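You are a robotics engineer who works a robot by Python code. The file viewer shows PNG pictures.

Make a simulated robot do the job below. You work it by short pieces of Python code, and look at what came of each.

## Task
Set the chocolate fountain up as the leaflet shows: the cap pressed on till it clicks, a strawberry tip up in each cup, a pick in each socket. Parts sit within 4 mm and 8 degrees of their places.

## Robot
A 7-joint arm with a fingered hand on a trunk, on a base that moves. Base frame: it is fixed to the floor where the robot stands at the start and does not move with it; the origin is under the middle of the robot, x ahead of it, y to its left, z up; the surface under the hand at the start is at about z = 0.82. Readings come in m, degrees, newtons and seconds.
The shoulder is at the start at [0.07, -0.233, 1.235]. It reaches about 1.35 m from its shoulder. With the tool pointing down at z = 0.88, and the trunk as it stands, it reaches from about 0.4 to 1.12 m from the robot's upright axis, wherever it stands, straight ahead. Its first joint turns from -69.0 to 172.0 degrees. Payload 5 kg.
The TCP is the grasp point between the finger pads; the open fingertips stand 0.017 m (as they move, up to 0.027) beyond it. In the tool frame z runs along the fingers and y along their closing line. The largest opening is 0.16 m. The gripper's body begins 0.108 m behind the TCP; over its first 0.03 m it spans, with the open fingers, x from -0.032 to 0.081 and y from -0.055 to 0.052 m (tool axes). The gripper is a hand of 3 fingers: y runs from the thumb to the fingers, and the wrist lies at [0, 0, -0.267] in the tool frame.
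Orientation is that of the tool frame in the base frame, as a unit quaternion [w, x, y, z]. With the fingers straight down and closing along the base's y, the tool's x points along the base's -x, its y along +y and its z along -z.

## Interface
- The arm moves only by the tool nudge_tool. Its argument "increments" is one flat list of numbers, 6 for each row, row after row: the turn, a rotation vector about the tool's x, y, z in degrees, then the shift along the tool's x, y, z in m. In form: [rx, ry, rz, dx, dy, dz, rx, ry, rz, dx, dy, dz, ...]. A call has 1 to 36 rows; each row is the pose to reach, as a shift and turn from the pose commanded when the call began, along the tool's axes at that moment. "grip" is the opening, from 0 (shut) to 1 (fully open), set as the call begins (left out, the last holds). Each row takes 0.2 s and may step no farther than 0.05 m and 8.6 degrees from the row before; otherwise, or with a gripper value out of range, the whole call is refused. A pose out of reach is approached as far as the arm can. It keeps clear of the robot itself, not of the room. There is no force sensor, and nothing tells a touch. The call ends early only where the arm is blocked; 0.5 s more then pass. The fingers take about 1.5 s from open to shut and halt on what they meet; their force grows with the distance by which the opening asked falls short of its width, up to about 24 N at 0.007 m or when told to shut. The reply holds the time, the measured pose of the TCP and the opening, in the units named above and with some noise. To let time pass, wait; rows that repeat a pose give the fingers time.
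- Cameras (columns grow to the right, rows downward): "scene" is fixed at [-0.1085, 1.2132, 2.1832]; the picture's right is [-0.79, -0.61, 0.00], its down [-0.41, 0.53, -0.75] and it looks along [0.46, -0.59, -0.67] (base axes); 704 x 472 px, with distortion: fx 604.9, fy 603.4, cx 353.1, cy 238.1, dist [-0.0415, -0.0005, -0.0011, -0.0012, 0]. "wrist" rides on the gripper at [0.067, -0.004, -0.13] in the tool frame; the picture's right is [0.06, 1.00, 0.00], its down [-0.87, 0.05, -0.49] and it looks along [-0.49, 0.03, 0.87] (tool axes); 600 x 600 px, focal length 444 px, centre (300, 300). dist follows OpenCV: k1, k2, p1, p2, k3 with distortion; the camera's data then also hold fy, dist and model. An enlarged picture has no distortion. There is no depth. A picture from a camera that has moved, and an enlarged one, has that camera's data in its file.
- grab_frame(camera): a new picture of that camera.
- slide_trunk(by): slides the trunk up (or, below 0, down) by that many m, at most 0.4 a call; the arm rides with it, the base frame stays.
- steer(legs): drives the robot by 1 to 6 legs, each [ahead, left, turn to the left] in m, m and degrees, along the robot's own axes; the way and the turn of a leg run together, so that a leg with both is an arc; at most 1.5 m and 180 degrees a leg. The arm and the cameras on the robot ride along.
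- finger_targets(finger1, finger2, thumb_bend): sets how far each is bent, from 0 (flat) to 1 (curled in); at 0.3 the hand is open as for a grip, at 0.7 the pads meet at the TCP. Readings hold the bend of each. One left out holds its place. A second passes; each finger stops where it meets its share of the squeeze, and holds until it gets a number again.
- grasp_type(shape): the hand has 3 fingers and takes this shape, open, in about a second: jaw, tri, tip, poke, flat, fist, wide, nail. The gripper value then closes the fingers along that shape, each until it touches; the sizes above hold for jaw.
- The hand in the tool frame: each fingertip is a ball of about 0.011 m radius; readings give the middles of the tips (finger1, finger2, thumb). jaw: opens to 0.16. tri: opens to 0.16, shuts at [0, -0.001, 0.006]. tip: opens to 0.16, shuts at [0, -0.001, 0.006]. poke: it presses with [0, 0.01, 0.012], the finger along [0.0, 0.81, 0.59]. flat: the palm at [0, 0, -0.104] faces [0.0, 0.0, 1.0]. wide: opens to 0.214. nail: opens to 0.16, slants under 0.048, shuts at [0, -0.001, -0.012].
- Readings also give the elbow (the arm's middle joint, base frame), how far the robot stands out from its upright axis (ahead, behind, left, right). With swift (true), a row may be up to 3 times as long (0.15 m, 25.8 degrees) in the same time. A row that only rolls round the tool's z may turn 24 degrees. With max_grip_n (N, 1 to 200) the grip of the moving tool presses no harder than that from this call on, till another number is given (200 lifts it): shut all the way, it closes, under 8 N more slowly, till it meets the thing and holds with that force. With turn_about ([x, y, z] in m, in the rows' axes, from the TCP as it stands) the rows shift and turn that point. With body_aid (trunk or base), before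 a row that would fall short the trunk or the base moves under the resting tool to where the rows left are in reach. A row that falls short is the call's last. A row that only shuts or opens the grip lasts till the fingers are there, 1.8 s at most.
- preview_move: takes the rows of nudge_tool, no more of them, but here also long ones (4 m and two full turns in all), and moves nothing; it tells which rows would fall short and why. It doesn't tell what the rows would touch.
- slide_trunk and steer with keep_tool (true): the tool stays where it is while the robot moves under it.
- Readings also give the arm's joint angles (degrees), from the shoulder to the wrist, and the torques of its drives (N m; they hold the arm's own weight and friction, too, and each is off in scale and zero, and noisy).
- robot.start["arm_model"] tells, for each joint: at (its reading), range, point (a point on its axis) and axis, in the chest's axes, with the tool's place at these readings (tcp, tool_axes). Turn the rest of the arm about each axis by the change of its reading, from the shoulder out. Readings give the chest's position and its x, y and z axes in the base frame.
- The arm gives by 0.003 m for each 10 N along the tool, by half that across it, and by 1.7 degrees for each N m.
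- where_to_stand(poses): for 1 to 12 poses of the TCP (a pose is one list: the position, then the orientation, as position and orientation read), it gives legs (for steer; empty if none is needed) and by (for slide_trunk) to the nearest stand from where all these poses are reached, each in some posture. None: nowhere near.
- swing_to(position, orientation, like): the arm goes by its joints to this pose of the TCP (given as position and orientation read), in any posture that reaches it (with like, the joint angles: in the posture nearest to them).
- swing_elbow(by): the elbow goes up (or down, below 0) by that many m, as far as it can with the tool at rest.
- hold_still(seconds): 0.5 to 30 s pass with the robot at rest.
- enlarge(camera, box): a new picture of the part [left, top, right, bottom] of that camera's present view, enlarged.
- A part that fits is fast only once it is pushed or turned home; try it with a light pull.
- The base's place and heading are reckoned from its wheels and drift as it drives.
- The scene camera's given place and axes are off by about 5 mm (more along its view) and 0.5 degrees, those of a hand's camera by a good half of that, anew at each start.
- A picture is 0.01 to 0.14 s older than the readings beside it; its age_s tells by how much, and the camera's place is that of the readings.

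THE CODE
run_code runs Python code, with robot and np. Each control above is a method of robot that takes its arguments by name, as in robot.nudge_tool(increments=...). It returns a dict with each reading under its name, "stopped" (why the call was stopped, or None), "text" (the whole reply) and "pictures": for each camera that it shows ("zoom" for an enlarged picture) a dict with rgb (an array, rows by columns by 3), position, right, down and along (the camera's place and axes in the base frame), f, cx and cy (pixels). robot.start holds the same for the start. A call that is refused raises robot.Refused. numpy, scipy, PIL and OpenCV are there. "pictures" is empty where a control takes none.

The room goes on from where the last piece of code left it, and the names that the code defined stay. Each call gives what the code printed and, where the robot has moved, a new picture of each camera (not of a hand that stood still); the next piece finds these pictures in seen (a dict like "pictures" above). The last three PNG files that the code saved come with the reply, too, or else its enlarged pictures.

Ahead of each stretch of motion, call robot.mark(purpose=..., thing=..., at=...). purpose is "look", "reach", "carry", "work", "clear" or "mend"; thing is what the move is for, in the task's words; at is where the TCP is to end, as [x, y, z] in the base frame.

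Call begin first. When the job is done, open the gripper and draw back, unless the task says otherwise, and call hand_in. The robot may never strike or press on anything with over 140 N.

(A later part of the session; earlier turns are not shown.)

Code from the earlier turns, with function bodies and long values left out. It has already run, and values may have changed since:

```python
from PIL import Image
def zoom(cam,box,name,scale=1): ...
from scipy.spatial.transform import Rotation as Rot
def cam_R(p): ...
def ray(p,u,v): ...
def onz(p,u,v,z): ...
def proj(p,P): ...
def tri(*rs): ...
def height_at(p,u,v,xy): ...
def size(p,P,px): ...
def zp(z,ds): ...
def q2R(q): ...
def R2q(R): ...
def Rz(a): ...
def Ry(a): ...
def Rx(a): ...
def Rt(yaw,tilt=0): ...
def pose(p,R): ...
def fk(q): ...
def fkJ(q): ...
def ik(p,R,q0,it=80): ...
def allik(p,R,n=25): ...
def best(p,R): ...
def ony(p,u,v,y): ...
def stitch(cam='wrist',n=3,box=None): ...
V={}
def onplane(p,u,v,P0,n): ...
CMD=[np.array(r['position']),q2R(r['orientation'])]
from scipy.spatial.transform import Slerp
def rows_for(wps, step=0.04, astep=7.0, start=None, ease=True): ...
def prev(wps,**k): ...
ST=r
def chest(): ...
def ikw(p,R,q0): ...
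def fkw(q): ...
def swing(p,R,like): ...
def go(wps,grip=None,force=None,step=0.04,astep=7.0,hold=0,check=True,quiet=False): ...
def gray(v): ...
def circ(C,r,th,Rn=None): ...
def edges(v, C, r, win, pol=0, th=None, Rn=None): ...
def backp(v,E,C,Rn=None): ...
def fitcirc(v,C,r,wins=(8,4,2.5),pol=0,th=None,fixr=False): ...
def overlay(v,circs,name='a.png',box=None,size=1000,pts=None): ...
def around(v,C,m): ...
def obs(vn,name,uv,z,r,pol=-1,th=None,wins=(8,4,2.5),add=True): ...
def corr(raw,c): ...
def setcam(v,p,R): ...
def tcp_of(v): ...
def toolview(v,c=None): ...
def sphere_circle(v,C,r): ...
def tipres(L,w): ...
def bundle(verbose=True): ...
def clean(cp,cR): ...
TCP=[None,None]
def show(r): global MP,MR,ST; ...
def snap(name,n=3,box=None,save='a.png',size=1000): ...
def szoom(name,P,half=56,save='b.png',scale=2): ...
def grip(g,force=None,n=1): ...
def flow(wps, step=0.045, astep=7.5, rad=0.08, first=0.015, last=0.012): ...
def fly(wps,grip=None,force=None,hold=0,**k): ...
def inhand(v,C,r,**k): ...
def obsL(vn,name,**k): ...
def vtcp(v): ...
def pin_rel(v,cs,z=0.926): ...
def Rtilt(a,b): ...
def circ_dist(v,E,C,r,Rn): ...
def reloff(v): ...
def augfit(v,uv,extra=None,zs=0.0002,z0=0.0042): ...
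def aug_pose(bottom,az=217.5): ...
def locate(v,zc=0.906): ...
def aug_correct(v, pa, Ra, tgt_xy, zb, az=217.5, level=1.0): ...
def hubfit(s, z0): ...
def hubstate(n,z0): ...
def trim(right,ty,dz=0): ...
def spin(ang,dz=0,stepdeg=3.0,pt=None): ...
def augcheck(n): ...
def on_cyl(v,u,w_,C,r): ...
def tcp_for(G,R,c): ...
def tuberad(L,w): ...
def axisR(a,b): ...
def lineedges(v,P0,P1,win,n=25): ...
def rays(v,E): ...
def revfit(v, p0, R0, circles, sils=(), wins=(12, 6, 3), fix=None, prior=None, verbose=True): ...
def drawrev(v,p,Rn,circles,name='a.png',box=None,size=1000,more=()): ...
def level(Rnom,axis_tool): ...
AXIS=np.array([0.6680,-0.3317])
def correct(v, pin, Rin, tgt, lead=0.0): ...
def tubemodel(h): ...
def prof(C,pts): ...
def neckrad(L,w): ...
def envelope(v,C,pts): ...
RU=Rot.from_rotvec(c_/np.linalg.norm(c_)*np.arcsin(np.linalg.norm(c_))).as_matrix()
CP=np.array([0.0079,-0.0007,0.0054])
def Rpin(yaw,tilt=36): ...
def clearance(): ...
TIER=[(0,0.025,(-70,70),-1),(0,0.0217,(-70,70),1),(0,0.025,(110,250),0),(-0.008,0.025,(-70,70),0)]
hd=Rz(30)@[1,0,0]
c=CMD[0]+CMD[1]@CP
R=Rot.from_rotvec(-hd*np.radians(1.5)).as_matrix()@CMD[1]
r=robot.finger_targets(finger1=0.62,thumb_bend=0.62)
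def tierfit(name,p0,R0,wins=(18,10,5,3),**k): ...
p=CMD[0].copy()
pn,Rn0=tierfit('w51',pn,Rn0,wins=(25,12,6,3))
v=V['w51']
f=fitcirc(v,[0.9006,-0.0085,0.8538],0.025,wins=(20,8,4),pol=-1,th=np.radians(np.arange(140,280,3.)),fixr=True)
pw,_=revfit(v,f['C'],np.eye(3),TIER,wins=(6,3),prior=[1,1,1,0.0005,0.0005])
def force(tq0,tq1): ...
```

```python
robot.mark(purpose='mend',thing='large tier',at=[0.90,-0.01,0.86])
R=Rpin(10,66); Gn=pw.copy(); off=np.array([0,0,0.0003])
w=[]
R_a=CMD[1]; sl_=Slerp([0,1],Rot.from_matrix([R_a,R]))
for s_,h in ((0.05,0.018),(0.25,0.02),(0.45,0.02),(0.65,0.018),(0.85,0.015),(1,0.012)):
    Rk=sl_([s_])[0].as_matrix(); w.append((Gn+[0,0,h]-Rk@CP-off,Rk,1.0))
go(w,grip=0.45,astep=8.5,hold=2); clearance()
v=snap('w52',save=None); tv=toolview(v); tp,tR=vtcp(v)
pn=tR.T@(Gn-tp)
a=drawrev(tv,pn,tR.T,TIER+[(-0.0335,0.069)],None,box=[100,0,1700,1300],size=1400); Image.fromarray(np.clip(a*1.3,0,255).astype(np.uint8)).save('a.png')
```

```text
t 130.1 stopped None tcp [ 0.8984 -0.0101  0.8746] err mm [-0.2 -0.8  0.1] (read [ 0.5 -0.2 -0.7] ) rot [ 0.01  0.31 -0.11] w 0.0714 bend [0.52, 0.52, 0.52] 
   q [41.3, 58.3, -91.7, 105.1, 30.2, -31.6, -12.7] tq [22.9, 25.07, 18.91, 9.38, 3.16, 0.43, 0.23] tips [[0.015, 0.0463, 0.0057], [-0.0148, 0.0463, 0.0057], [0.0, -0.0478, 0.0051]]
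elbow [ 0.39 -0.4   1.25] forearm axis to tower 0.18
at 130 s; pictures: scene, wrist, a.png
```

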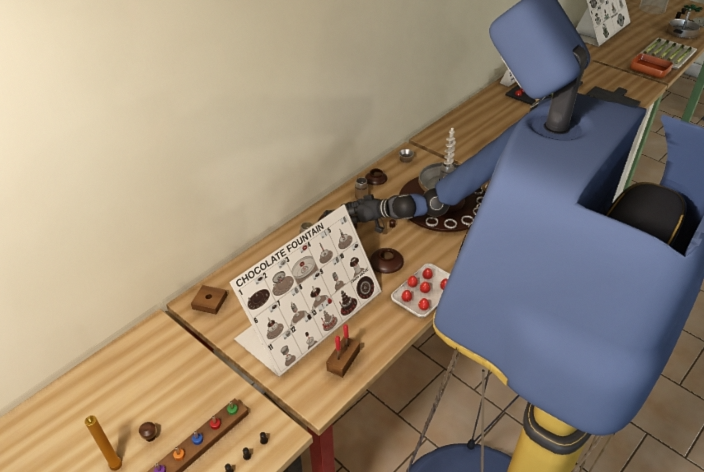

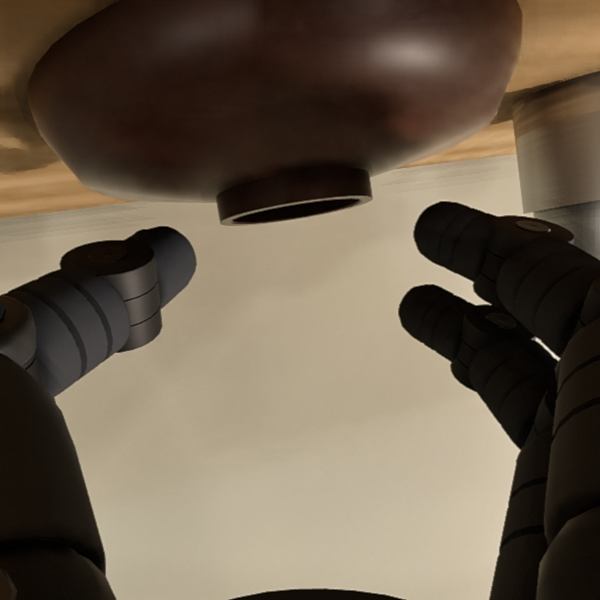

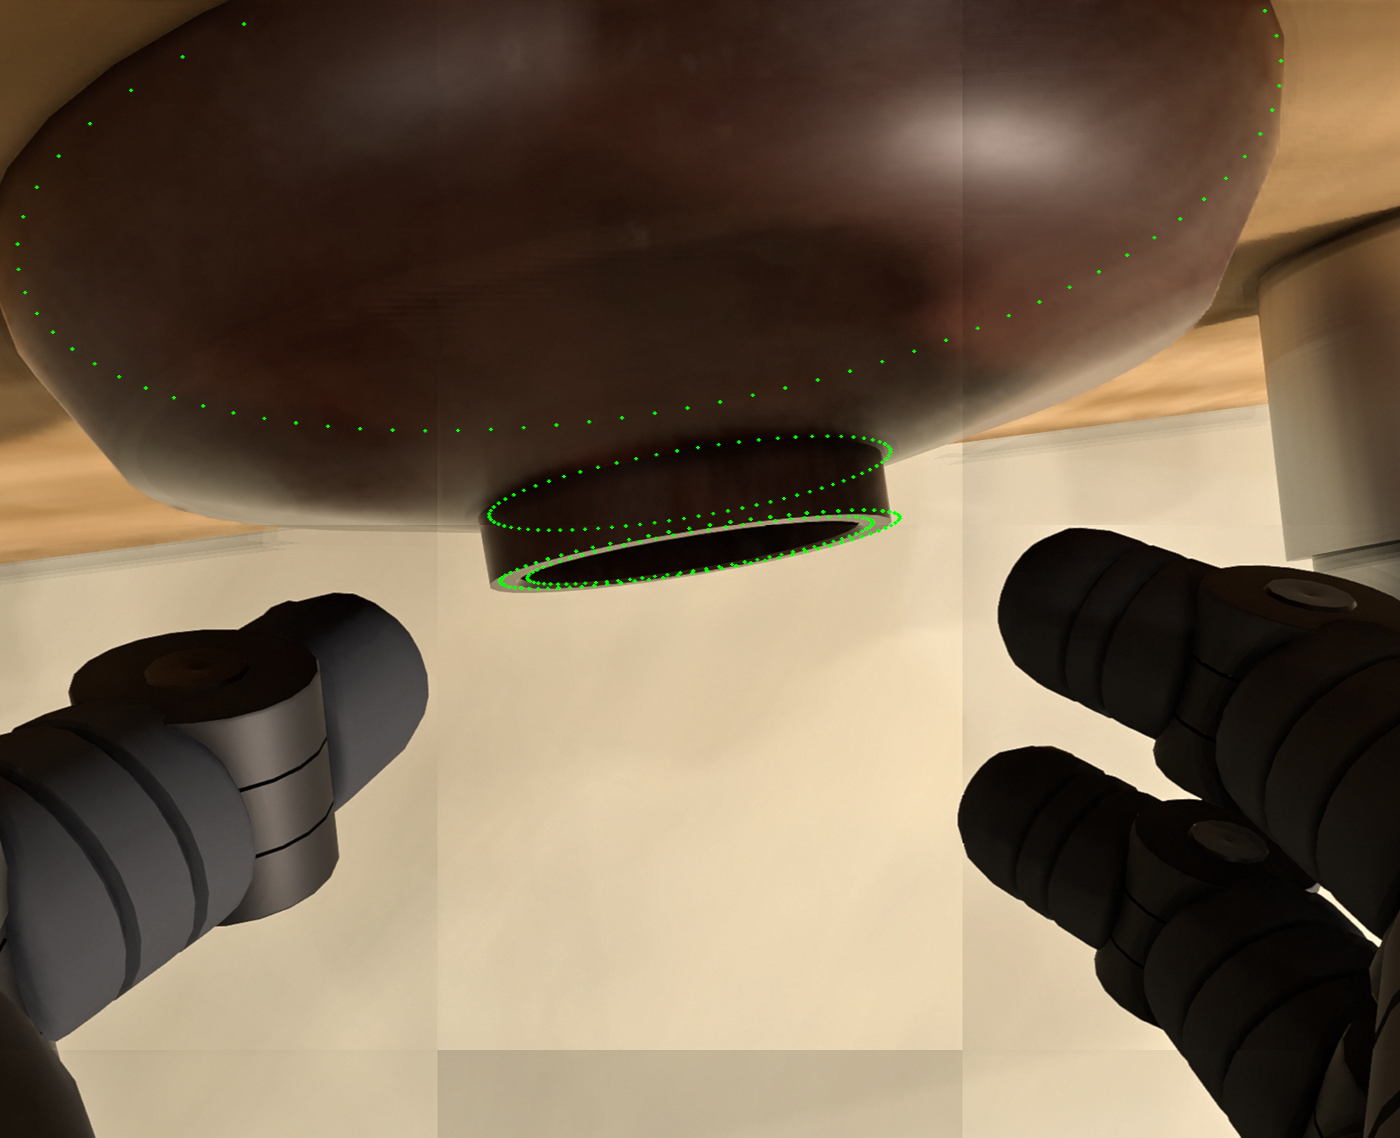

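```python
def sidefit(v,p0,R0,wins=(14,7,3),prior=[1,1,1,0.0005,0.0005]):
    return revfit(toolview(v),p0,R0,[(0,0.025,(100,260),0),(0,0.025,(-75,75),-1)],[(-0.0065,-0.0015,0.025)],wins=wins,prior=prior)
pn,Rn0=sidefit(V['w52'],pn,tR.T); d=tR@(CP-pn); print('pinch minus neck top',Rz(-10)@d)
r=robot.finger_targets(finger1=0.575,thumb_bend=0.57); show(r); tq0=r['joint torques']
hd=Rz(10)@[1,0,0]; c=CMD[0]+CMD[1]@CP-d+[0,0,0.0015]
R=Rot.from_rotvec(-hd*np.radians(0.8)).as_matrix()@CMD[1]
go([(c+[0,0,0.004]-R@CP,R,0.004),(c-R@CP,R,0.002)],hold=1); print('force',force(tq0,ST['joint torques']))
v=snap('w53',n=2,box=[150,120,450,420],save=None); tv=toolview(v); tp,tR=vtcp(v)
pn,Rn0=revfit(tv,CP-tR.T@[0,0,0.0015],tR.T,[(0,0.025,(-60,60),0)],[(-0.0065,-0.0015,0.025)],wins=(14,7,3),prior=[1,1,1,0.0005,0.0005])
print([Rz(-10)@tR@(np.array(t)-pn) for t in ST['fingertips']])
a=drawrev(tv,pn,Rn0,TIER,None,box=[0,200,1200,900],size=1400); Image.fromarray(np.clip(a*1.6,0,255).astype(np.uint8)).save('a.png')
```

```text
fit [ 0.0181 -0.0036  0.0099] axis [-0.8907  0.2117 -0.4022] inl 142 / 152 med 0.22
pinch minus neck top [0.0002 0.0004 0.0115]
t 130.9 stopped None tcp [ 0.8988 -0.0097  0.8742] err mm [ 0.2 -0.3 -0.3] (read [ 0.7 -0.1 -0.7] ) rot [ 0.05  0.11 -0.15] w 0.0637 bend [0.57, 0.52, 0.56] 
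   q [41.3, 58.2, -91.7, 105.0, 30.5, -31.6, -12.9] tq [22.92, 24.98, 19.17, 9.6, 3.27, 0.4, 0.22] tips [[0.0144, 0.0371, 0.0073], [-0.0148, 0.0463, 0.0057], [-0.0001, -0.0401, 0.005]]
t 132.0 stopped None tcp [ 0.8984 -0.0093  0.8648] err mm [-0.1  0.4  0.3] (read [-0.5  0.5 -0. ] ) rot [ 0.    0.22 -0.15] w 0.0635 bend [0.57, 0.52, 0.56] 
   q [40.8, 57.6, -91.9, 104.1, 31.1, -31.6, -13.9] tq [22.78, 25.08, 18.63, 9.71, 3.23, 0.27, 0.17] tips [[0.0144, 0.0371, 0.0073], [-0.0148, 0.0463, 0.0057], [-0.0001, -0.0401, 0.005]]
force [0.5605 0.0777 0.0019]
fit [ 0.0096 -0.0015  0.0056] axis [-0.8913  0.1979 -0.4079] inl 81 / 81 med 0.02
[array([0.0023, 0.0388, 0.0027]), array([0.0133, 0.0416, 0.0312]), array([ 0.0006, -0.0398,  0.0013])]
at 132 s; pictures: scene, wrist, a.png
```

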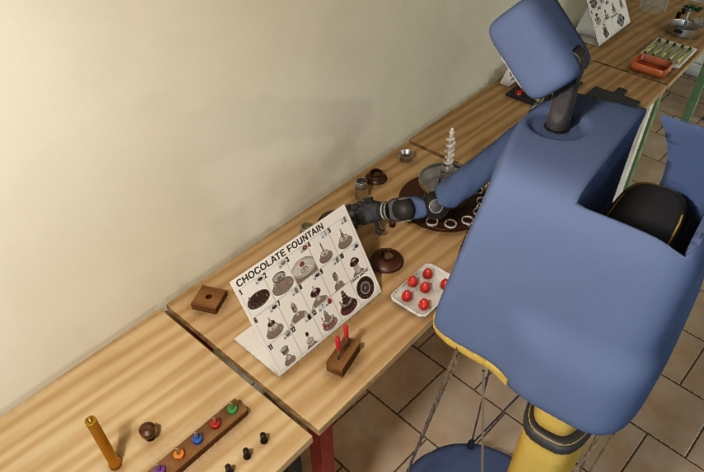

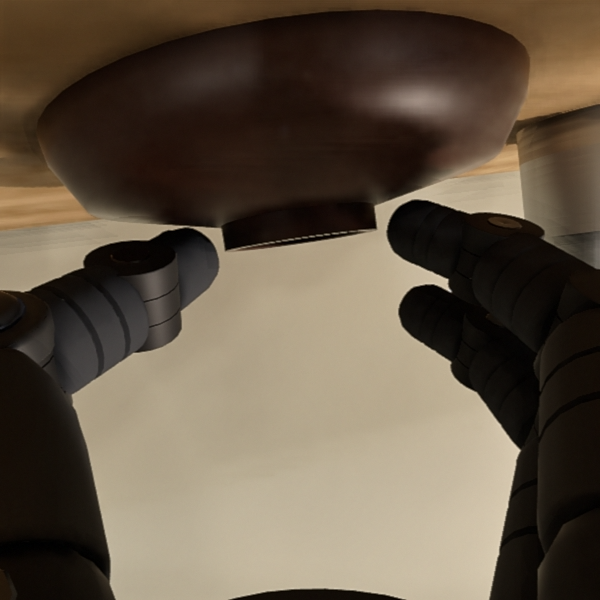

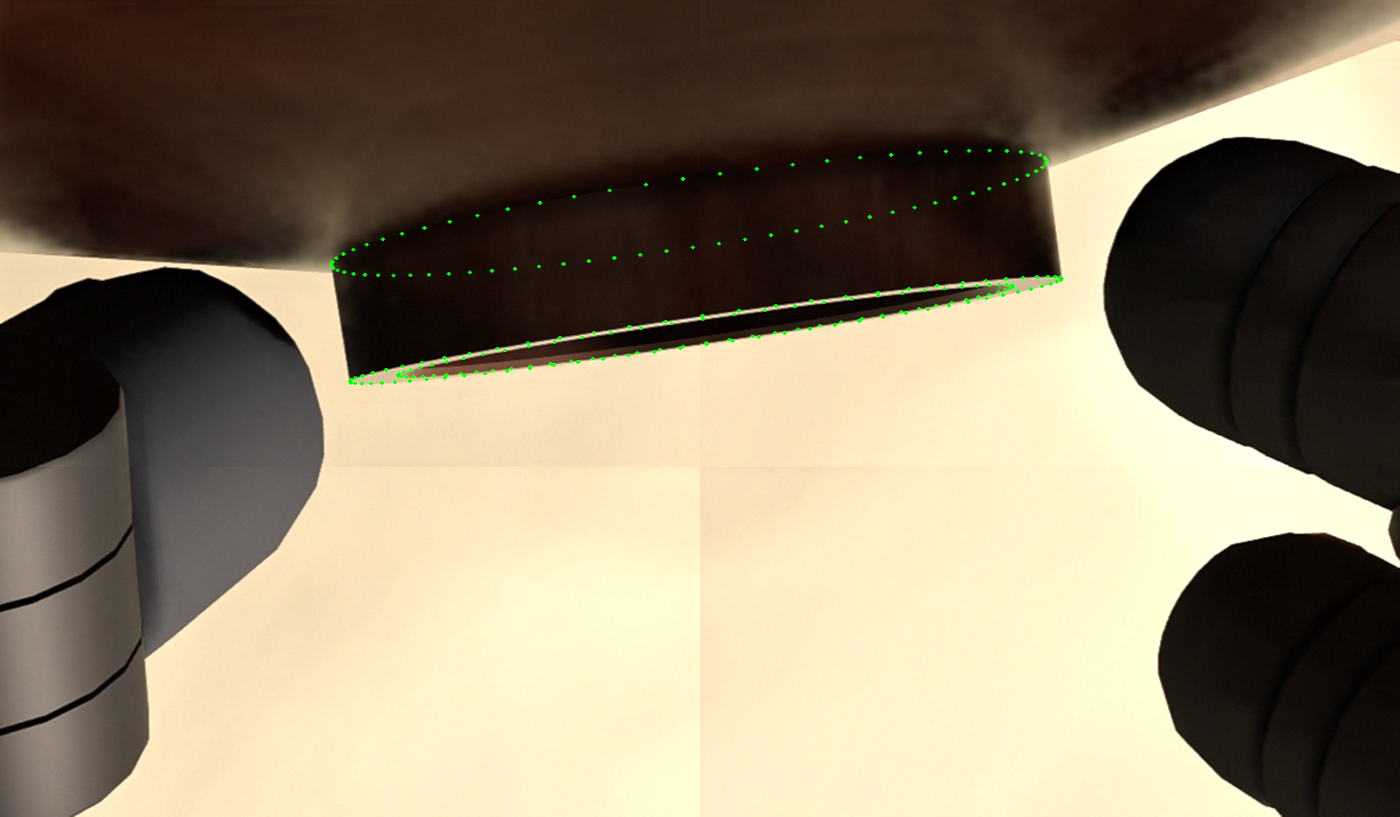

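```python
go([(CMD[0]-hd*0.0011+[0,0,-0.0013],R,0.002)],hold=1); print('force',force(tq0,ST['joint torques']))
r=robot.finger_targets(finger1=0.66,thumb_bend=0.66); show(r); print('force',force(tq0,ST['joint torques']))
def sidecheck(name,p0,R0,free=False,wins=(14,7,3)):
    v=snap(name,save=None); tv=toolview(v); tp,tR=vtcp(v)
    p,Rn=revfit(tv,p0,R0,[(0,0.025,(-60,60),0),(-0.0336,RB,(-55,55),0)],[(-0.0065,-0.0015,0.025)],wins=wins,prior=None if free else [1,1,1,0.0005,0.0005])
    print(' neck',tp+tR@p,'axis',tR@Rn[:,2],'tilt',np.degrees(np.arccos((tR@Rn[:,2])[2])).round(2)); print(' tips',[Rz(-10)@tR@(np.array(t)-p) for t in ST['fingertips']])
    a=drawrev(tv,p,Rn,TIER[:1]+[(-0.0336,RB)],None,box=[50,0,1750,1100],size=1400); Image.fromarray(np.clip(a*1.5,0,255).astype(np.uint8)).save('a.png'); return p,Rn
RB=0.070
pn,Rn0=sidecheck('w54',pn-TCP[1].T@(-hd*0.0011+[0,0,-0.0013]),Rn0)
```

```text
t 132.5 stopped None tcp [ 0.8981 -0.0094  0.8634] err mm [0.7 0.4 0.2] (read [0.6 0.3 1.9] ) rot [-0.05  0.02 -0.1 ] w 0.0633 bend [0.57, 0.52, 0.56] 
   q [40.7, 57.5, -91.9, 104.1, 31.3, -31.5, -14.1] tq [20.39, 24.02, 16.61, 8.92, 2.43, 0.14, 0.31] tips [[0.0144, 0.0371, 0.0073], [-0.0148, 0.0463, 0.0057], [-0.0001, -0.0401, 0.005]]
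force [-0.0791 -0.7791  3.7995]
t 133.5 stopped None tcp [ 0.8976 -0.0091  0.8637] err mm [0.2 0.7 0.5] (read [0.1 0.6 2.2] ) rot [-0.05  0.01 -0.12] w 0.0561 bend [0.58, 0.52, 0.6] 
   q [40.7, 57.5, -91.9, 104.1, 31.4, -31.6, -14.1] tq [20.38, 25.24, 16.61, 8.24, 2.07, -0.07, 0.26] tips [[0.0148, 0.034, 0.0085], [-0.0148, 0.0463, 0.0057], [-0.0003, -0.0359, 0.0068]]
force [0.012  0.401  3.8989]
fit [0.0087 0.     0.0048] axis [-0.8913  0.1978 -0.4079] inl 29 / 39 med 0.69
 neck [ 0.8981 -0.0071  0.854 ] axis [-0.0037  0.0008  1.    ] tilt 0.22
 tips [array([ 0.0033,  0.0346, -0.0003]), array([0.0134, 0.0404, 0.0297]), array([ 0.003 , -0.037 ,  0.0002])]
at 134 s; pictures: scene, wrist, a.png
```

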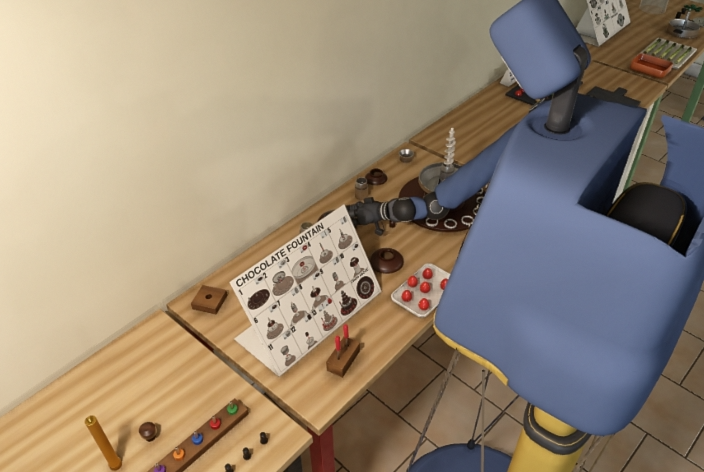

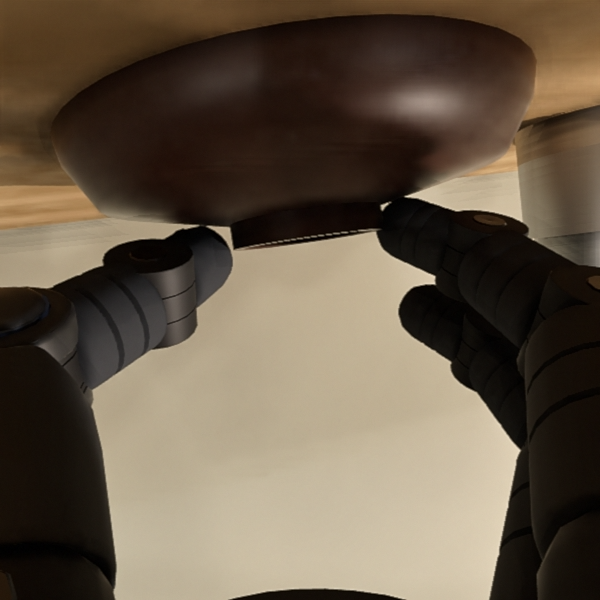

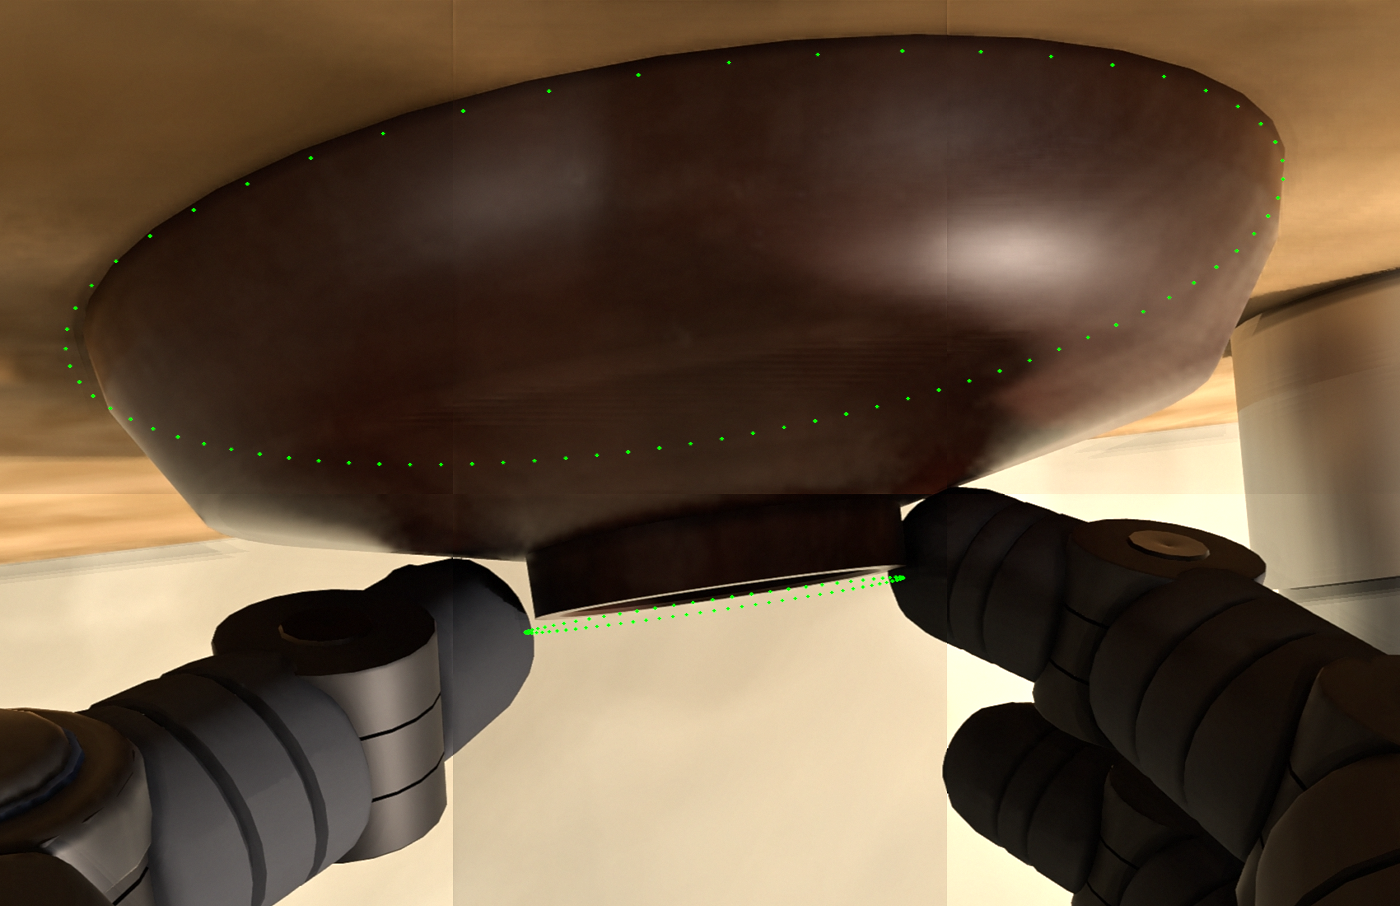

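```python
import inspect
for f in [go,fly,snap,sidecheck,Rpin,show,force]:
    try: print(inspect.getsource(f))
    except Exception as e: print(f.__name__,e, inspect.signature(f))
print({k:(v if k not in('text','pictures') else None) for k,v in ST.items()})
print(CMD)
v=snap('w55',save=True)
```

```text
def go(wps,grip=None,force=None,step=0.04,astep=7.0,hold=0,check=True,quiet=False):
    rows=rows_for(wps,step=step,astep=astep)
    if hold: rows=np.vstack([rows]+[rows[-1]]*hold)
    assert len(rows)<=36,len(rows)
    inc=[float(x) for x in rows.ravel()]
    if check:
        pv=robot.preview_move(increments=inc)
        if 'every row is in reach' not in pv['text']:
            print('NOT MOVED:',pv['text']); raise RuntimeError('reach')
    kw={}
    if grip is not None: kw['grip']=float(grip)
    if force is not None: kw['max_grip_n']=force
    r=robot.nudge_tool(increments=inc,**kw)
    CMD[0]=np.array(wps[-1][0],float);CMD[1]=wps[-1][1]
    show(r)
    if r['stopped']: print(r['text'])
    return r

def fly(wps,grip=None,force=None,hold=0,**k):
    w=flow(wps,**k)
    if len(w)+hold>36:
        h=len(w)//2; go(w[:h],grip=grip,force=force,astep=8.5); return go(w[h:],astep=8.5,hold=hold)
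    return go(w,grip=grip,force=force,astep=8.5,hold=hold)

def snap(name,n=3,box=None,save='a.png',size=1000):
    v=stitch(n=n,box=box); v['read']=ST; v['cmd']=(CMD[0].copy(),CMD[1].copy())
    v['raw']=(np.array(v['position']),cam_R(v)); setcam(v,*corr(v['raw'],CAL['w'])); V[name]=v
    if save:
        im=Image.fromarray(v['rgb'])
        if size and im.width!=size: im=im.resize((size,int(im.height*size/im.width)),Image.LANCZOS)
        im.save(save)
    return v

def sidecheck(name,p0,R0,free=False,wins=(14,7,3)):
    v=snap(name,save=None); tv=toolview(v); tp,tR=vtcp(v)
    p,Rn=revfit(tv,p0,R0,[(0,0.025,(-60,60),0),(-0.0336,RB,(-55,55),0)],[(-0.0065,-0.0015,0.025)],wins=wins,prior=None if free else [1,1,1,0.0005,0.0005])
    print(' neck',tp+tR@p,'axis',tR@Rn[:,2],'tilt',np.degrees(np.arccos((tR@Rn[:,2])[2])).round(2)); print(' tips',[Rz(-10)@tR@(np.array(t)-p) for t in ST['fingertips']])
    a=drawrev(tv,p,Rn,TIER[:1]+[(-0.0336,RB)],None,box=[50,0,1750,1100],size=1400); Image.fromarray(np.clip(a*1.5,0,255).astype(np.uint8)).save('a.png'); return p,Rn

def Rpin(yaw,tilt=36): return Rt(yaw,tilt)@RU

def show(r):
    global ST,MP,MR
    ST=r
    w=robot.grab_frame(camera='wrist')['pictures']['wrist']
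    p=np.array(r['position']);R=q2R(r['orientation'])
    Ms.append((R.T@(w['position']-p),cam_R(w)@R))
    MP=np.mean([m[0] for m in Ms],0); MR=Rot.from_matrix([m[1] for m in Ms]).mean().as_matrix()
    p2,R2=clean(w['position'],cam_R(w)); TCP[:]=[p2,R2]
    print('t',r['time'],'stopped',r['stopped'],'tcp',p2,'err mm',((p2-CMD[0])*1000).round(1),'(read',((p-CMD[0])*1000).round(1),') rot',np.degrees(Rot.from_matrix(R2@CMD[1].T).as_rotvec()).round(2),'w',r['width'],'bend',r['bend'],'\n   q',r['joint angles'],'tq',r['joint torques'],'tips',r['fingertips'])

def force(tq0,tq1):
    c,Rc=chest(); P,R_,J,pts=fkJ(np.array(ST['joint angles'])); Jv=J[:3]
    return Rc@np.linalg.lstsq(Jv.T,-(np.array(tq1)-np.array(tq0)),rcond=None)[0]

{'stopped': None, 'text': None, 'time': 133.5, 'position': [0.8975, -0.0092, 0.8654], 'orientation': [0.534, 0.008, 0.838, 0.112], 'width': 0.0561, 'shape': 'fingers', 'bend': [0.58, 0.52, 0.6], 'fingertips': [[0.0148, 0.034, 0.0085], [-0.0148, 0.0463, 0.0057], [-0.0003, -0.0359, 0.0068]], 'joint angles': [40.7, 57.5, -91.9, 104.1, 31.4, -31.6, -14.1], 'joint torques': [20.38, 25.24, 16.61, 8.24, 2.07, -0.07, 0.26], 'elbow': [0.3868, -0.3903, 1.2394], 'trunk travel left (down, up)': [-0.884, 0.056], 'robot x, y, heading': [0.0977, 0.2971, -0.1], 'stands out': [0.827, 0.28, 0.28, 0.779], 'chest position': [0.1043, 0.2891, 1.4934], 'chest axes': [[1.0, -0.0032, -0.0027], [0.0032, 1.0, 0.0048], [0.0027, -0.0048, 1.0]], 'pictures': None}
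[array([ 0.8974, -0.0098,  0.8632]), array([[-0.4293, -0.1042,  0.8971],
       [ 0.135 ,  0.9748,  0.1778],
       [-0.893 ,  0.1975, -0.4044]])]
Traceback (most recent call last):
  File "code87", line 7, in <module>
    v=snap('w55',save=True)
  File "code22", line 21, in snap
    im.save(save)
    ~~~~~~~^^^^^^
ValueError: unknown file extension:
at 134 s; pictures: 680_zoom.png, 681_zoom.png, 682_zoom.png
```

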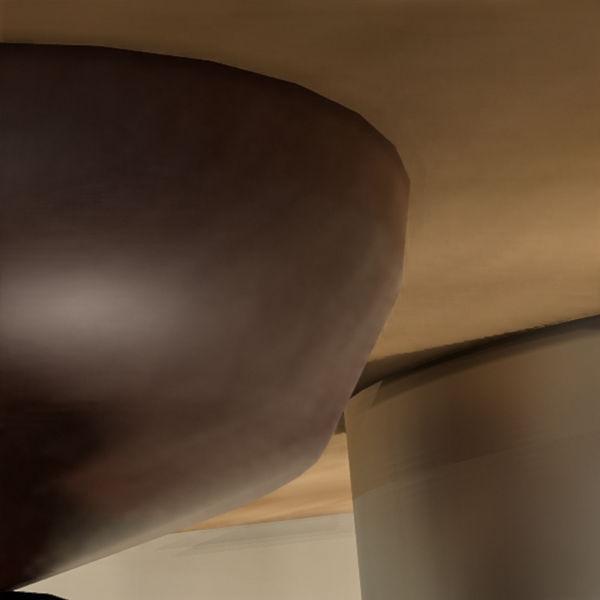

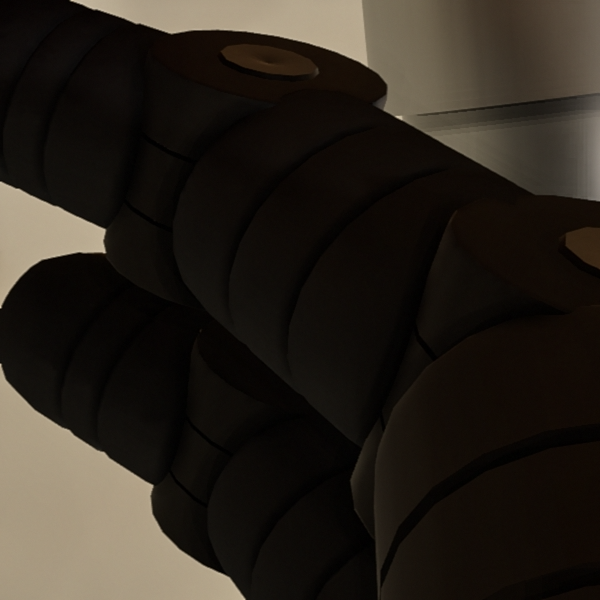

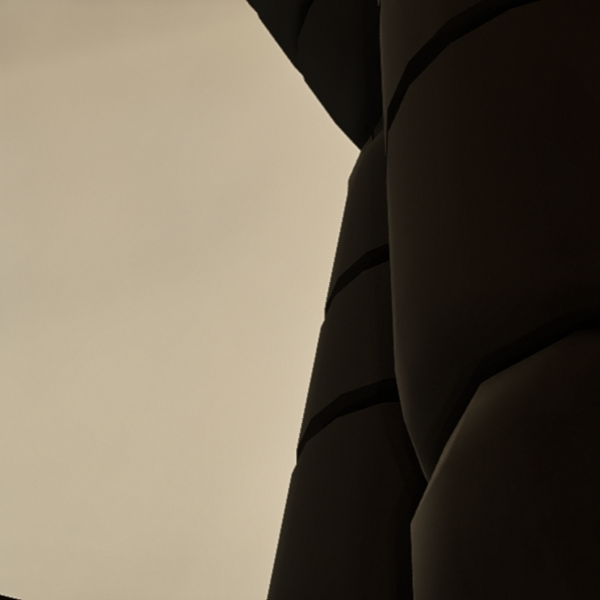

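```python
print(RU, TIER)
v=snap('w55',save='a.png')
s=szoom('s55',np.array([0.899,-0.007,0.85]),0.12,save='b.png')
```

```text
[[ 0.9755 -0.22   -0.0028]
 [ 0.22    0.9752  0.0249]
 [-0.0028 -0.0249  0.9997]] [(0, 0.025, (-70, 70), -1), (0, 0.0217, (-70, 70), 1), (0, 0.025, (110, 250), 0), (-0.008, 0.025, (-70, 70), 0)]
at 134 s; pictures: a.png, b.png
```

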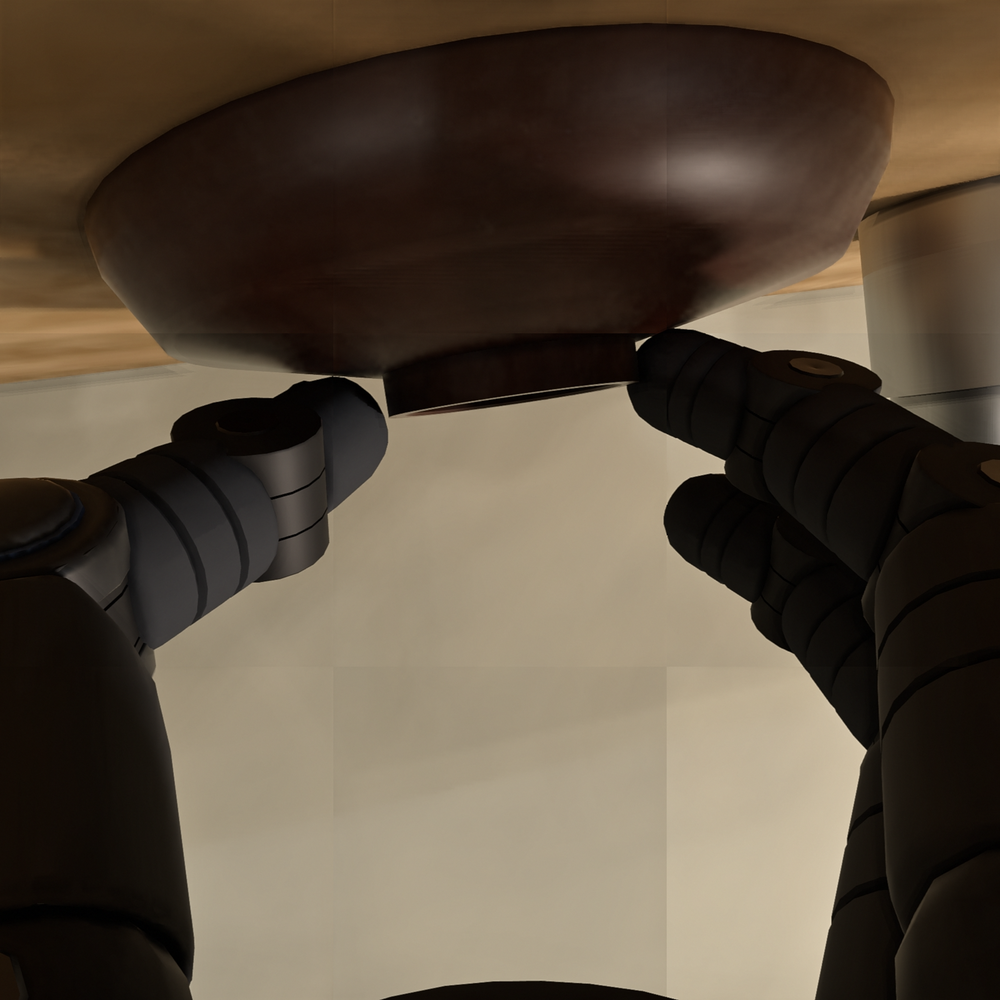

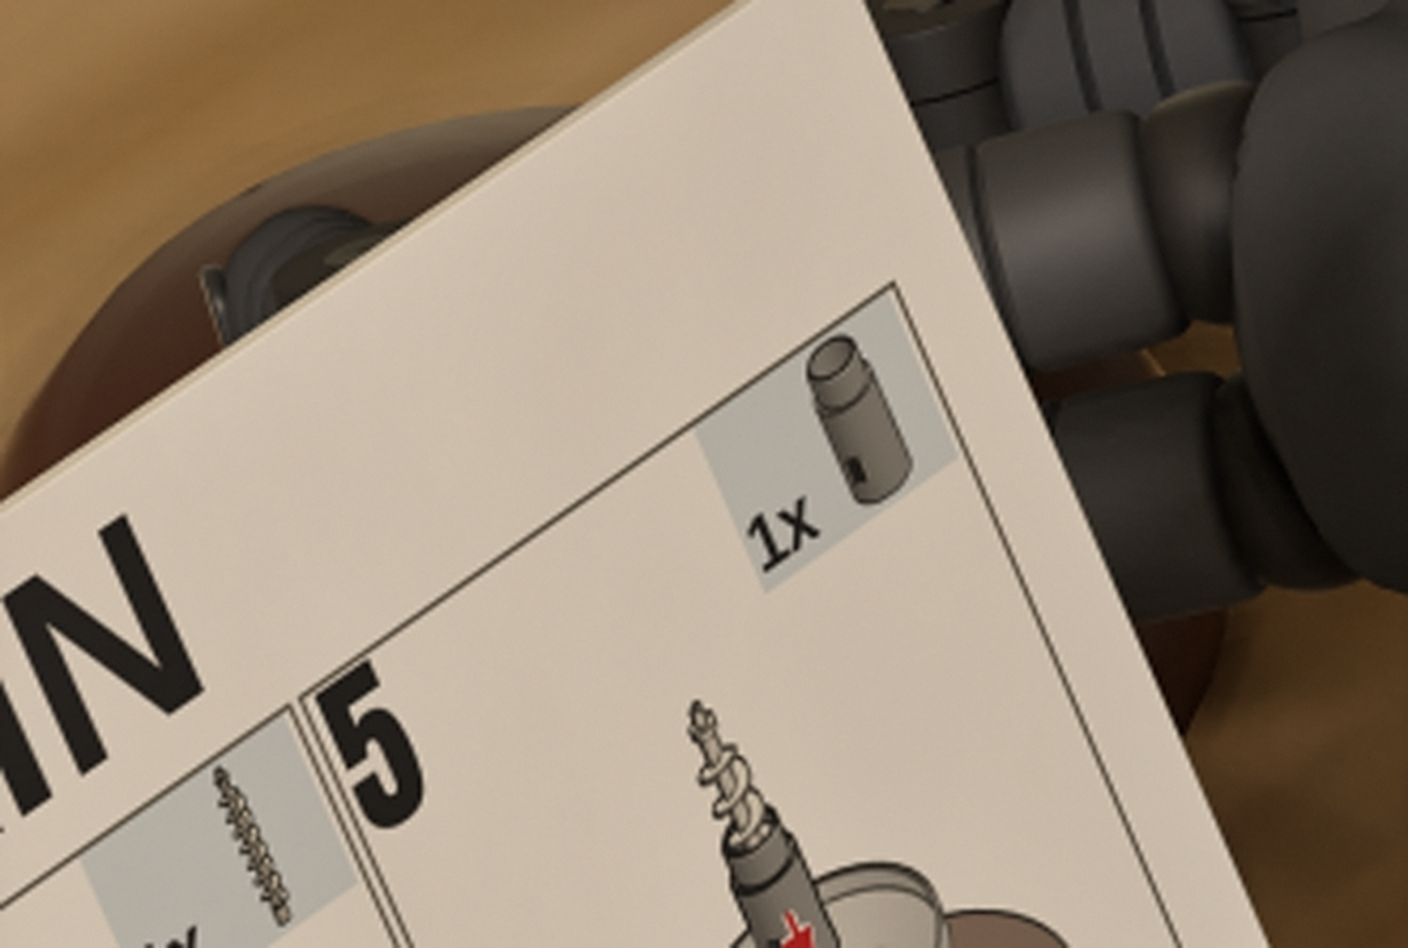

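```python
robot.mark(purpose='carry',thing='large tier',at=[0.66,-0.335,0.985])
p0,R0=CMD[0].copy(),CMD[1].copy()
go([(p0+[0,0,0.001],R0),(p0+[0,0,0.0015],R0),(p0+[0,0,0.002],R0),(p0+[0,0,0.003],R0),(p0+[0,0,0.005],R0),(p0+[0,0,0.009],R0)])
v=snap('w56',save='a.png')
```

```text
t 135.0 stopped None tcp [ 0.8973 -0.0091  0.8717] err mm [-0.1  0.7 -0.5] (read [0.2 0.  0.3] ) rot [-0.04  0.28 -0.07] w 0.0521 bend [0.59, 0.52, 0.62] 
   q [40.9, 58.0, -91.6, 105.0, 30.7, -32.0, -13.9] tq [23.94, 25.82, 19.42, 9.72, 3.31, 0.45, 0.23] tips [[0.0151, 0.032, 0.0086], [-0.0148, 0.0463, 0.0057], [0.0003, -0.033, 0.0085]]
at 135 s; pictures: scene, wrist, a.png
```

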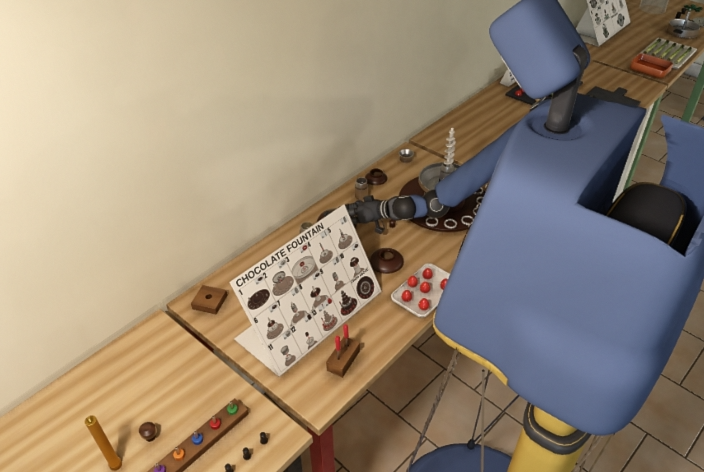

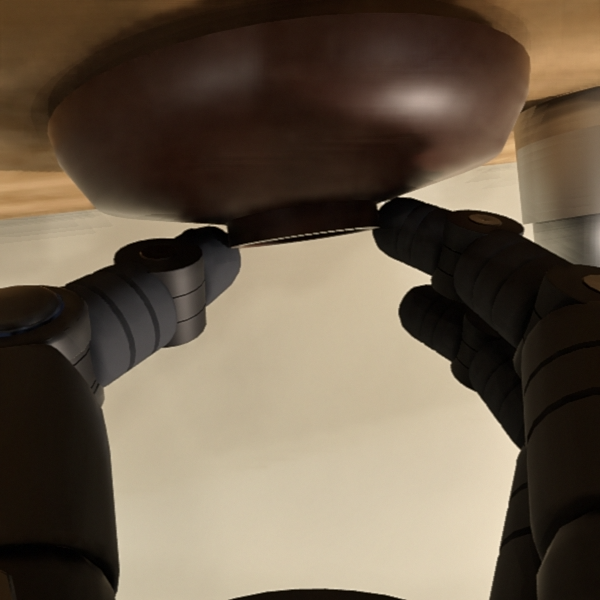

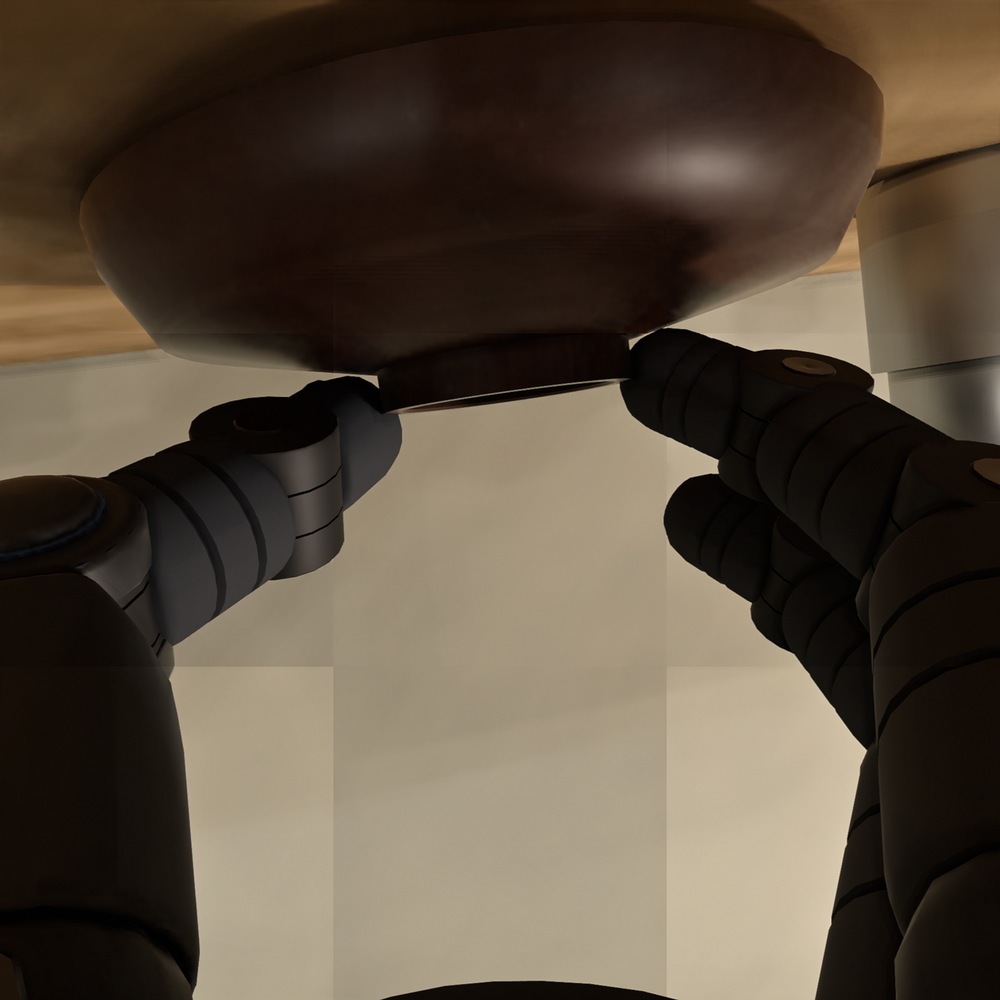

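```python
def tfit(v,p0,R0,H=0.0336,RB_=0.070,wins=(14,7,3),draw='a.png',prior=None):
    tv=toolview(v); tp,tR=vtcp(v)
    p,Rn=revfit(tv,p0,R0,[(0,0.025,(-65,65),0),(-H,RB_,(-60,60),0)],[(-0.0065,-0.0015,0.025)],wins=wins,prior=prior)
    ax=tR@Rn[:,2]
    print(' neck',tp+tR@p,'axis',ax,'tilt',np.degrees(np.arccos(ax[2])).round(2),'in tool',p)
    if draw:
        a=drawrev(tv,p,Rn,[(0,0.025),(-H,RB_),(-0.008,0.025)],None,box=[50,0,1750,1100],size=1400); Image.fromarray(np.clip(a*1.7,0,255).astype(np.uint8)).save(draw)
    return p,Rn
v=V['w56']; tp,tR=vtcp(v)
p0=np.array([0.010,0.000,0.005]); R0=tR.T@Rz(10)
pT,RT=tfit(v,p0,R0,wins=(25,14,7,3))
print([Rz(-10)@tR@(np.array(t)-pT) for t in ST['fingertips']])
```

```text
fit [ 0.0098 -0.0003  0.0077] axis [-0.8902  0.1923 -0.413 ] inl 69 / 72 med 0.31
 neck [ 0.8999 -0.0068  0.8597] axis [-0.0035 -0.0055  1.    ] tilt 0.37 in tool [ 0.0098 -0.0003  0.0077]
[array([0.0009, 0.0327, 0.0013]), array([0.0113, 0.0404, 0.0319]), array([ 0.0023, -0.0339,  0.0017])]
at 135 s; pictures: a.png
```

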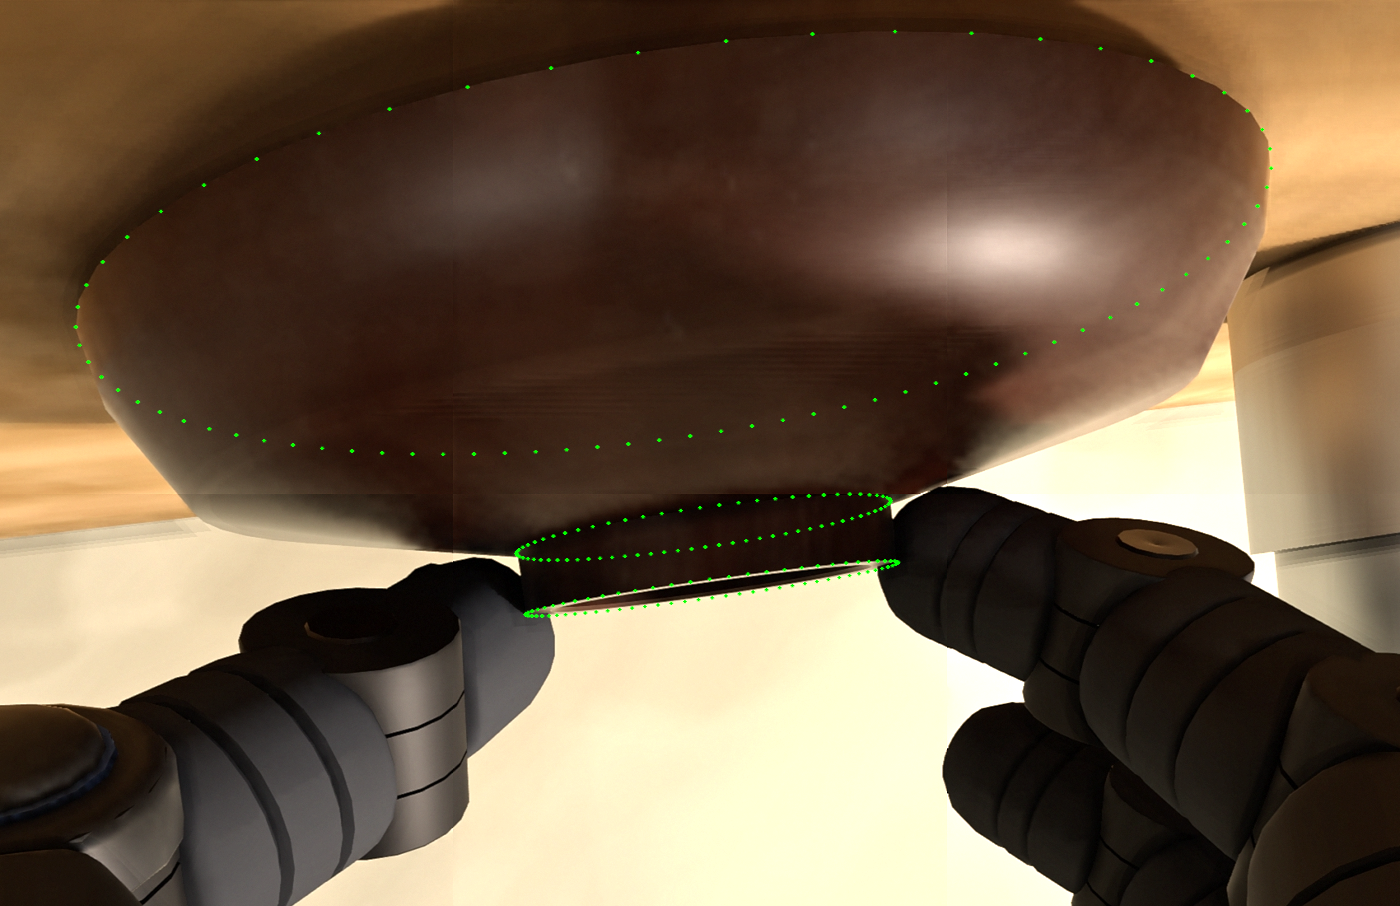

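```python
print([ (j['range']) for j in robot.start['arm_model']['joints']] if 'joints' in robot.start['arm_model'] else robot.start['arm_model'])
Rh=CMD[1].copy()
def Ptier(P,dyaw): 
    R=Rz(dyaw)@Rh; return (np.array(P)-R@pT,R)
for dy in (0,15,30,45):
    w=[Ptier([0.8999,-0.0068,0.97],0),Ptier([0.80,-0.17,1.185],dy*0.6),Ptier([*AXIS[:2],1.18],dy),Ptier([*AXIS[:2],0.976],dy)]
    print(dy); prev(w,step=0.3,astep=60)
```

```text
{'at': [-6.42, 129.22, 8.79, 115.19, -71.56, 34.61, 36.41], 'range': [[-66.0, 170.0], [-23.0, 147.0], [-147.0, 147.0], [2.0, 144.0], [-84.0, 84.0], [-115.0, 115.0], [-172.0, 172.0]], 'point': [[0.0669, -0.1386, 0.0015], [0.0669, -0.2265, 0.0019], [0.0786, -0.3565, 0.1085], [0.1433, -0.6561, 0.3576], [0.5311, -0.5045, 0.2686], [0.5632, -0.5483, 0.1916], [0.5634, -0.5489, 0.1366]], 'axis': [[0.0, -1.0, 0.0054], [-0.994, 0.0006, 0.1093], [0.0691, -0.7713, 0.6327], [-0.0681, 0.6291, 0.7743], [0.4861, -0.6568, 0.5764], [0.8049, 0.5934, -0.0027], [0.004, -0.0099, -0.9999]], 'slides': [False, False, False, False, False, False, False], 'tcp': [0.5643, -0.551, -0.0751], 'tool_axes': [[-1.0, 0.0001, -0.004], [0.0002, 1.0, -0.0099], [0.004, -0.0099, -0.9999]]}
0
4 every row is in reach
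fingertips at the last pose, as now bent (base frame): [[0.663, -0.299, 0.978], [0.672, -0.29, 1.008], [0.676, -0.365, 0.978]]
15
4 every row is in reach
fingertips at the last pose, as now bent (base frame): [[0.654, -0.302, 0.977], [0.661, -0.29, 1.008], [0.684, -0.361, 0.978]]
30
4 every row is in reach
fingertips at the last pose, as now bent (base frame): [[0.647, -0.306, 0.978], [0.651, -0.293, 1.008], [0.691, -0.356, 0.978]]
45
4 every row is in reach
fingertips at the last pose, as now bent (base frame): [[0.641, -0.312, 0.977], [0.642, -0.299, 1.008], [0.697, -0.349, 0.978]]
at 135 s; pictures: scene, wrist
```

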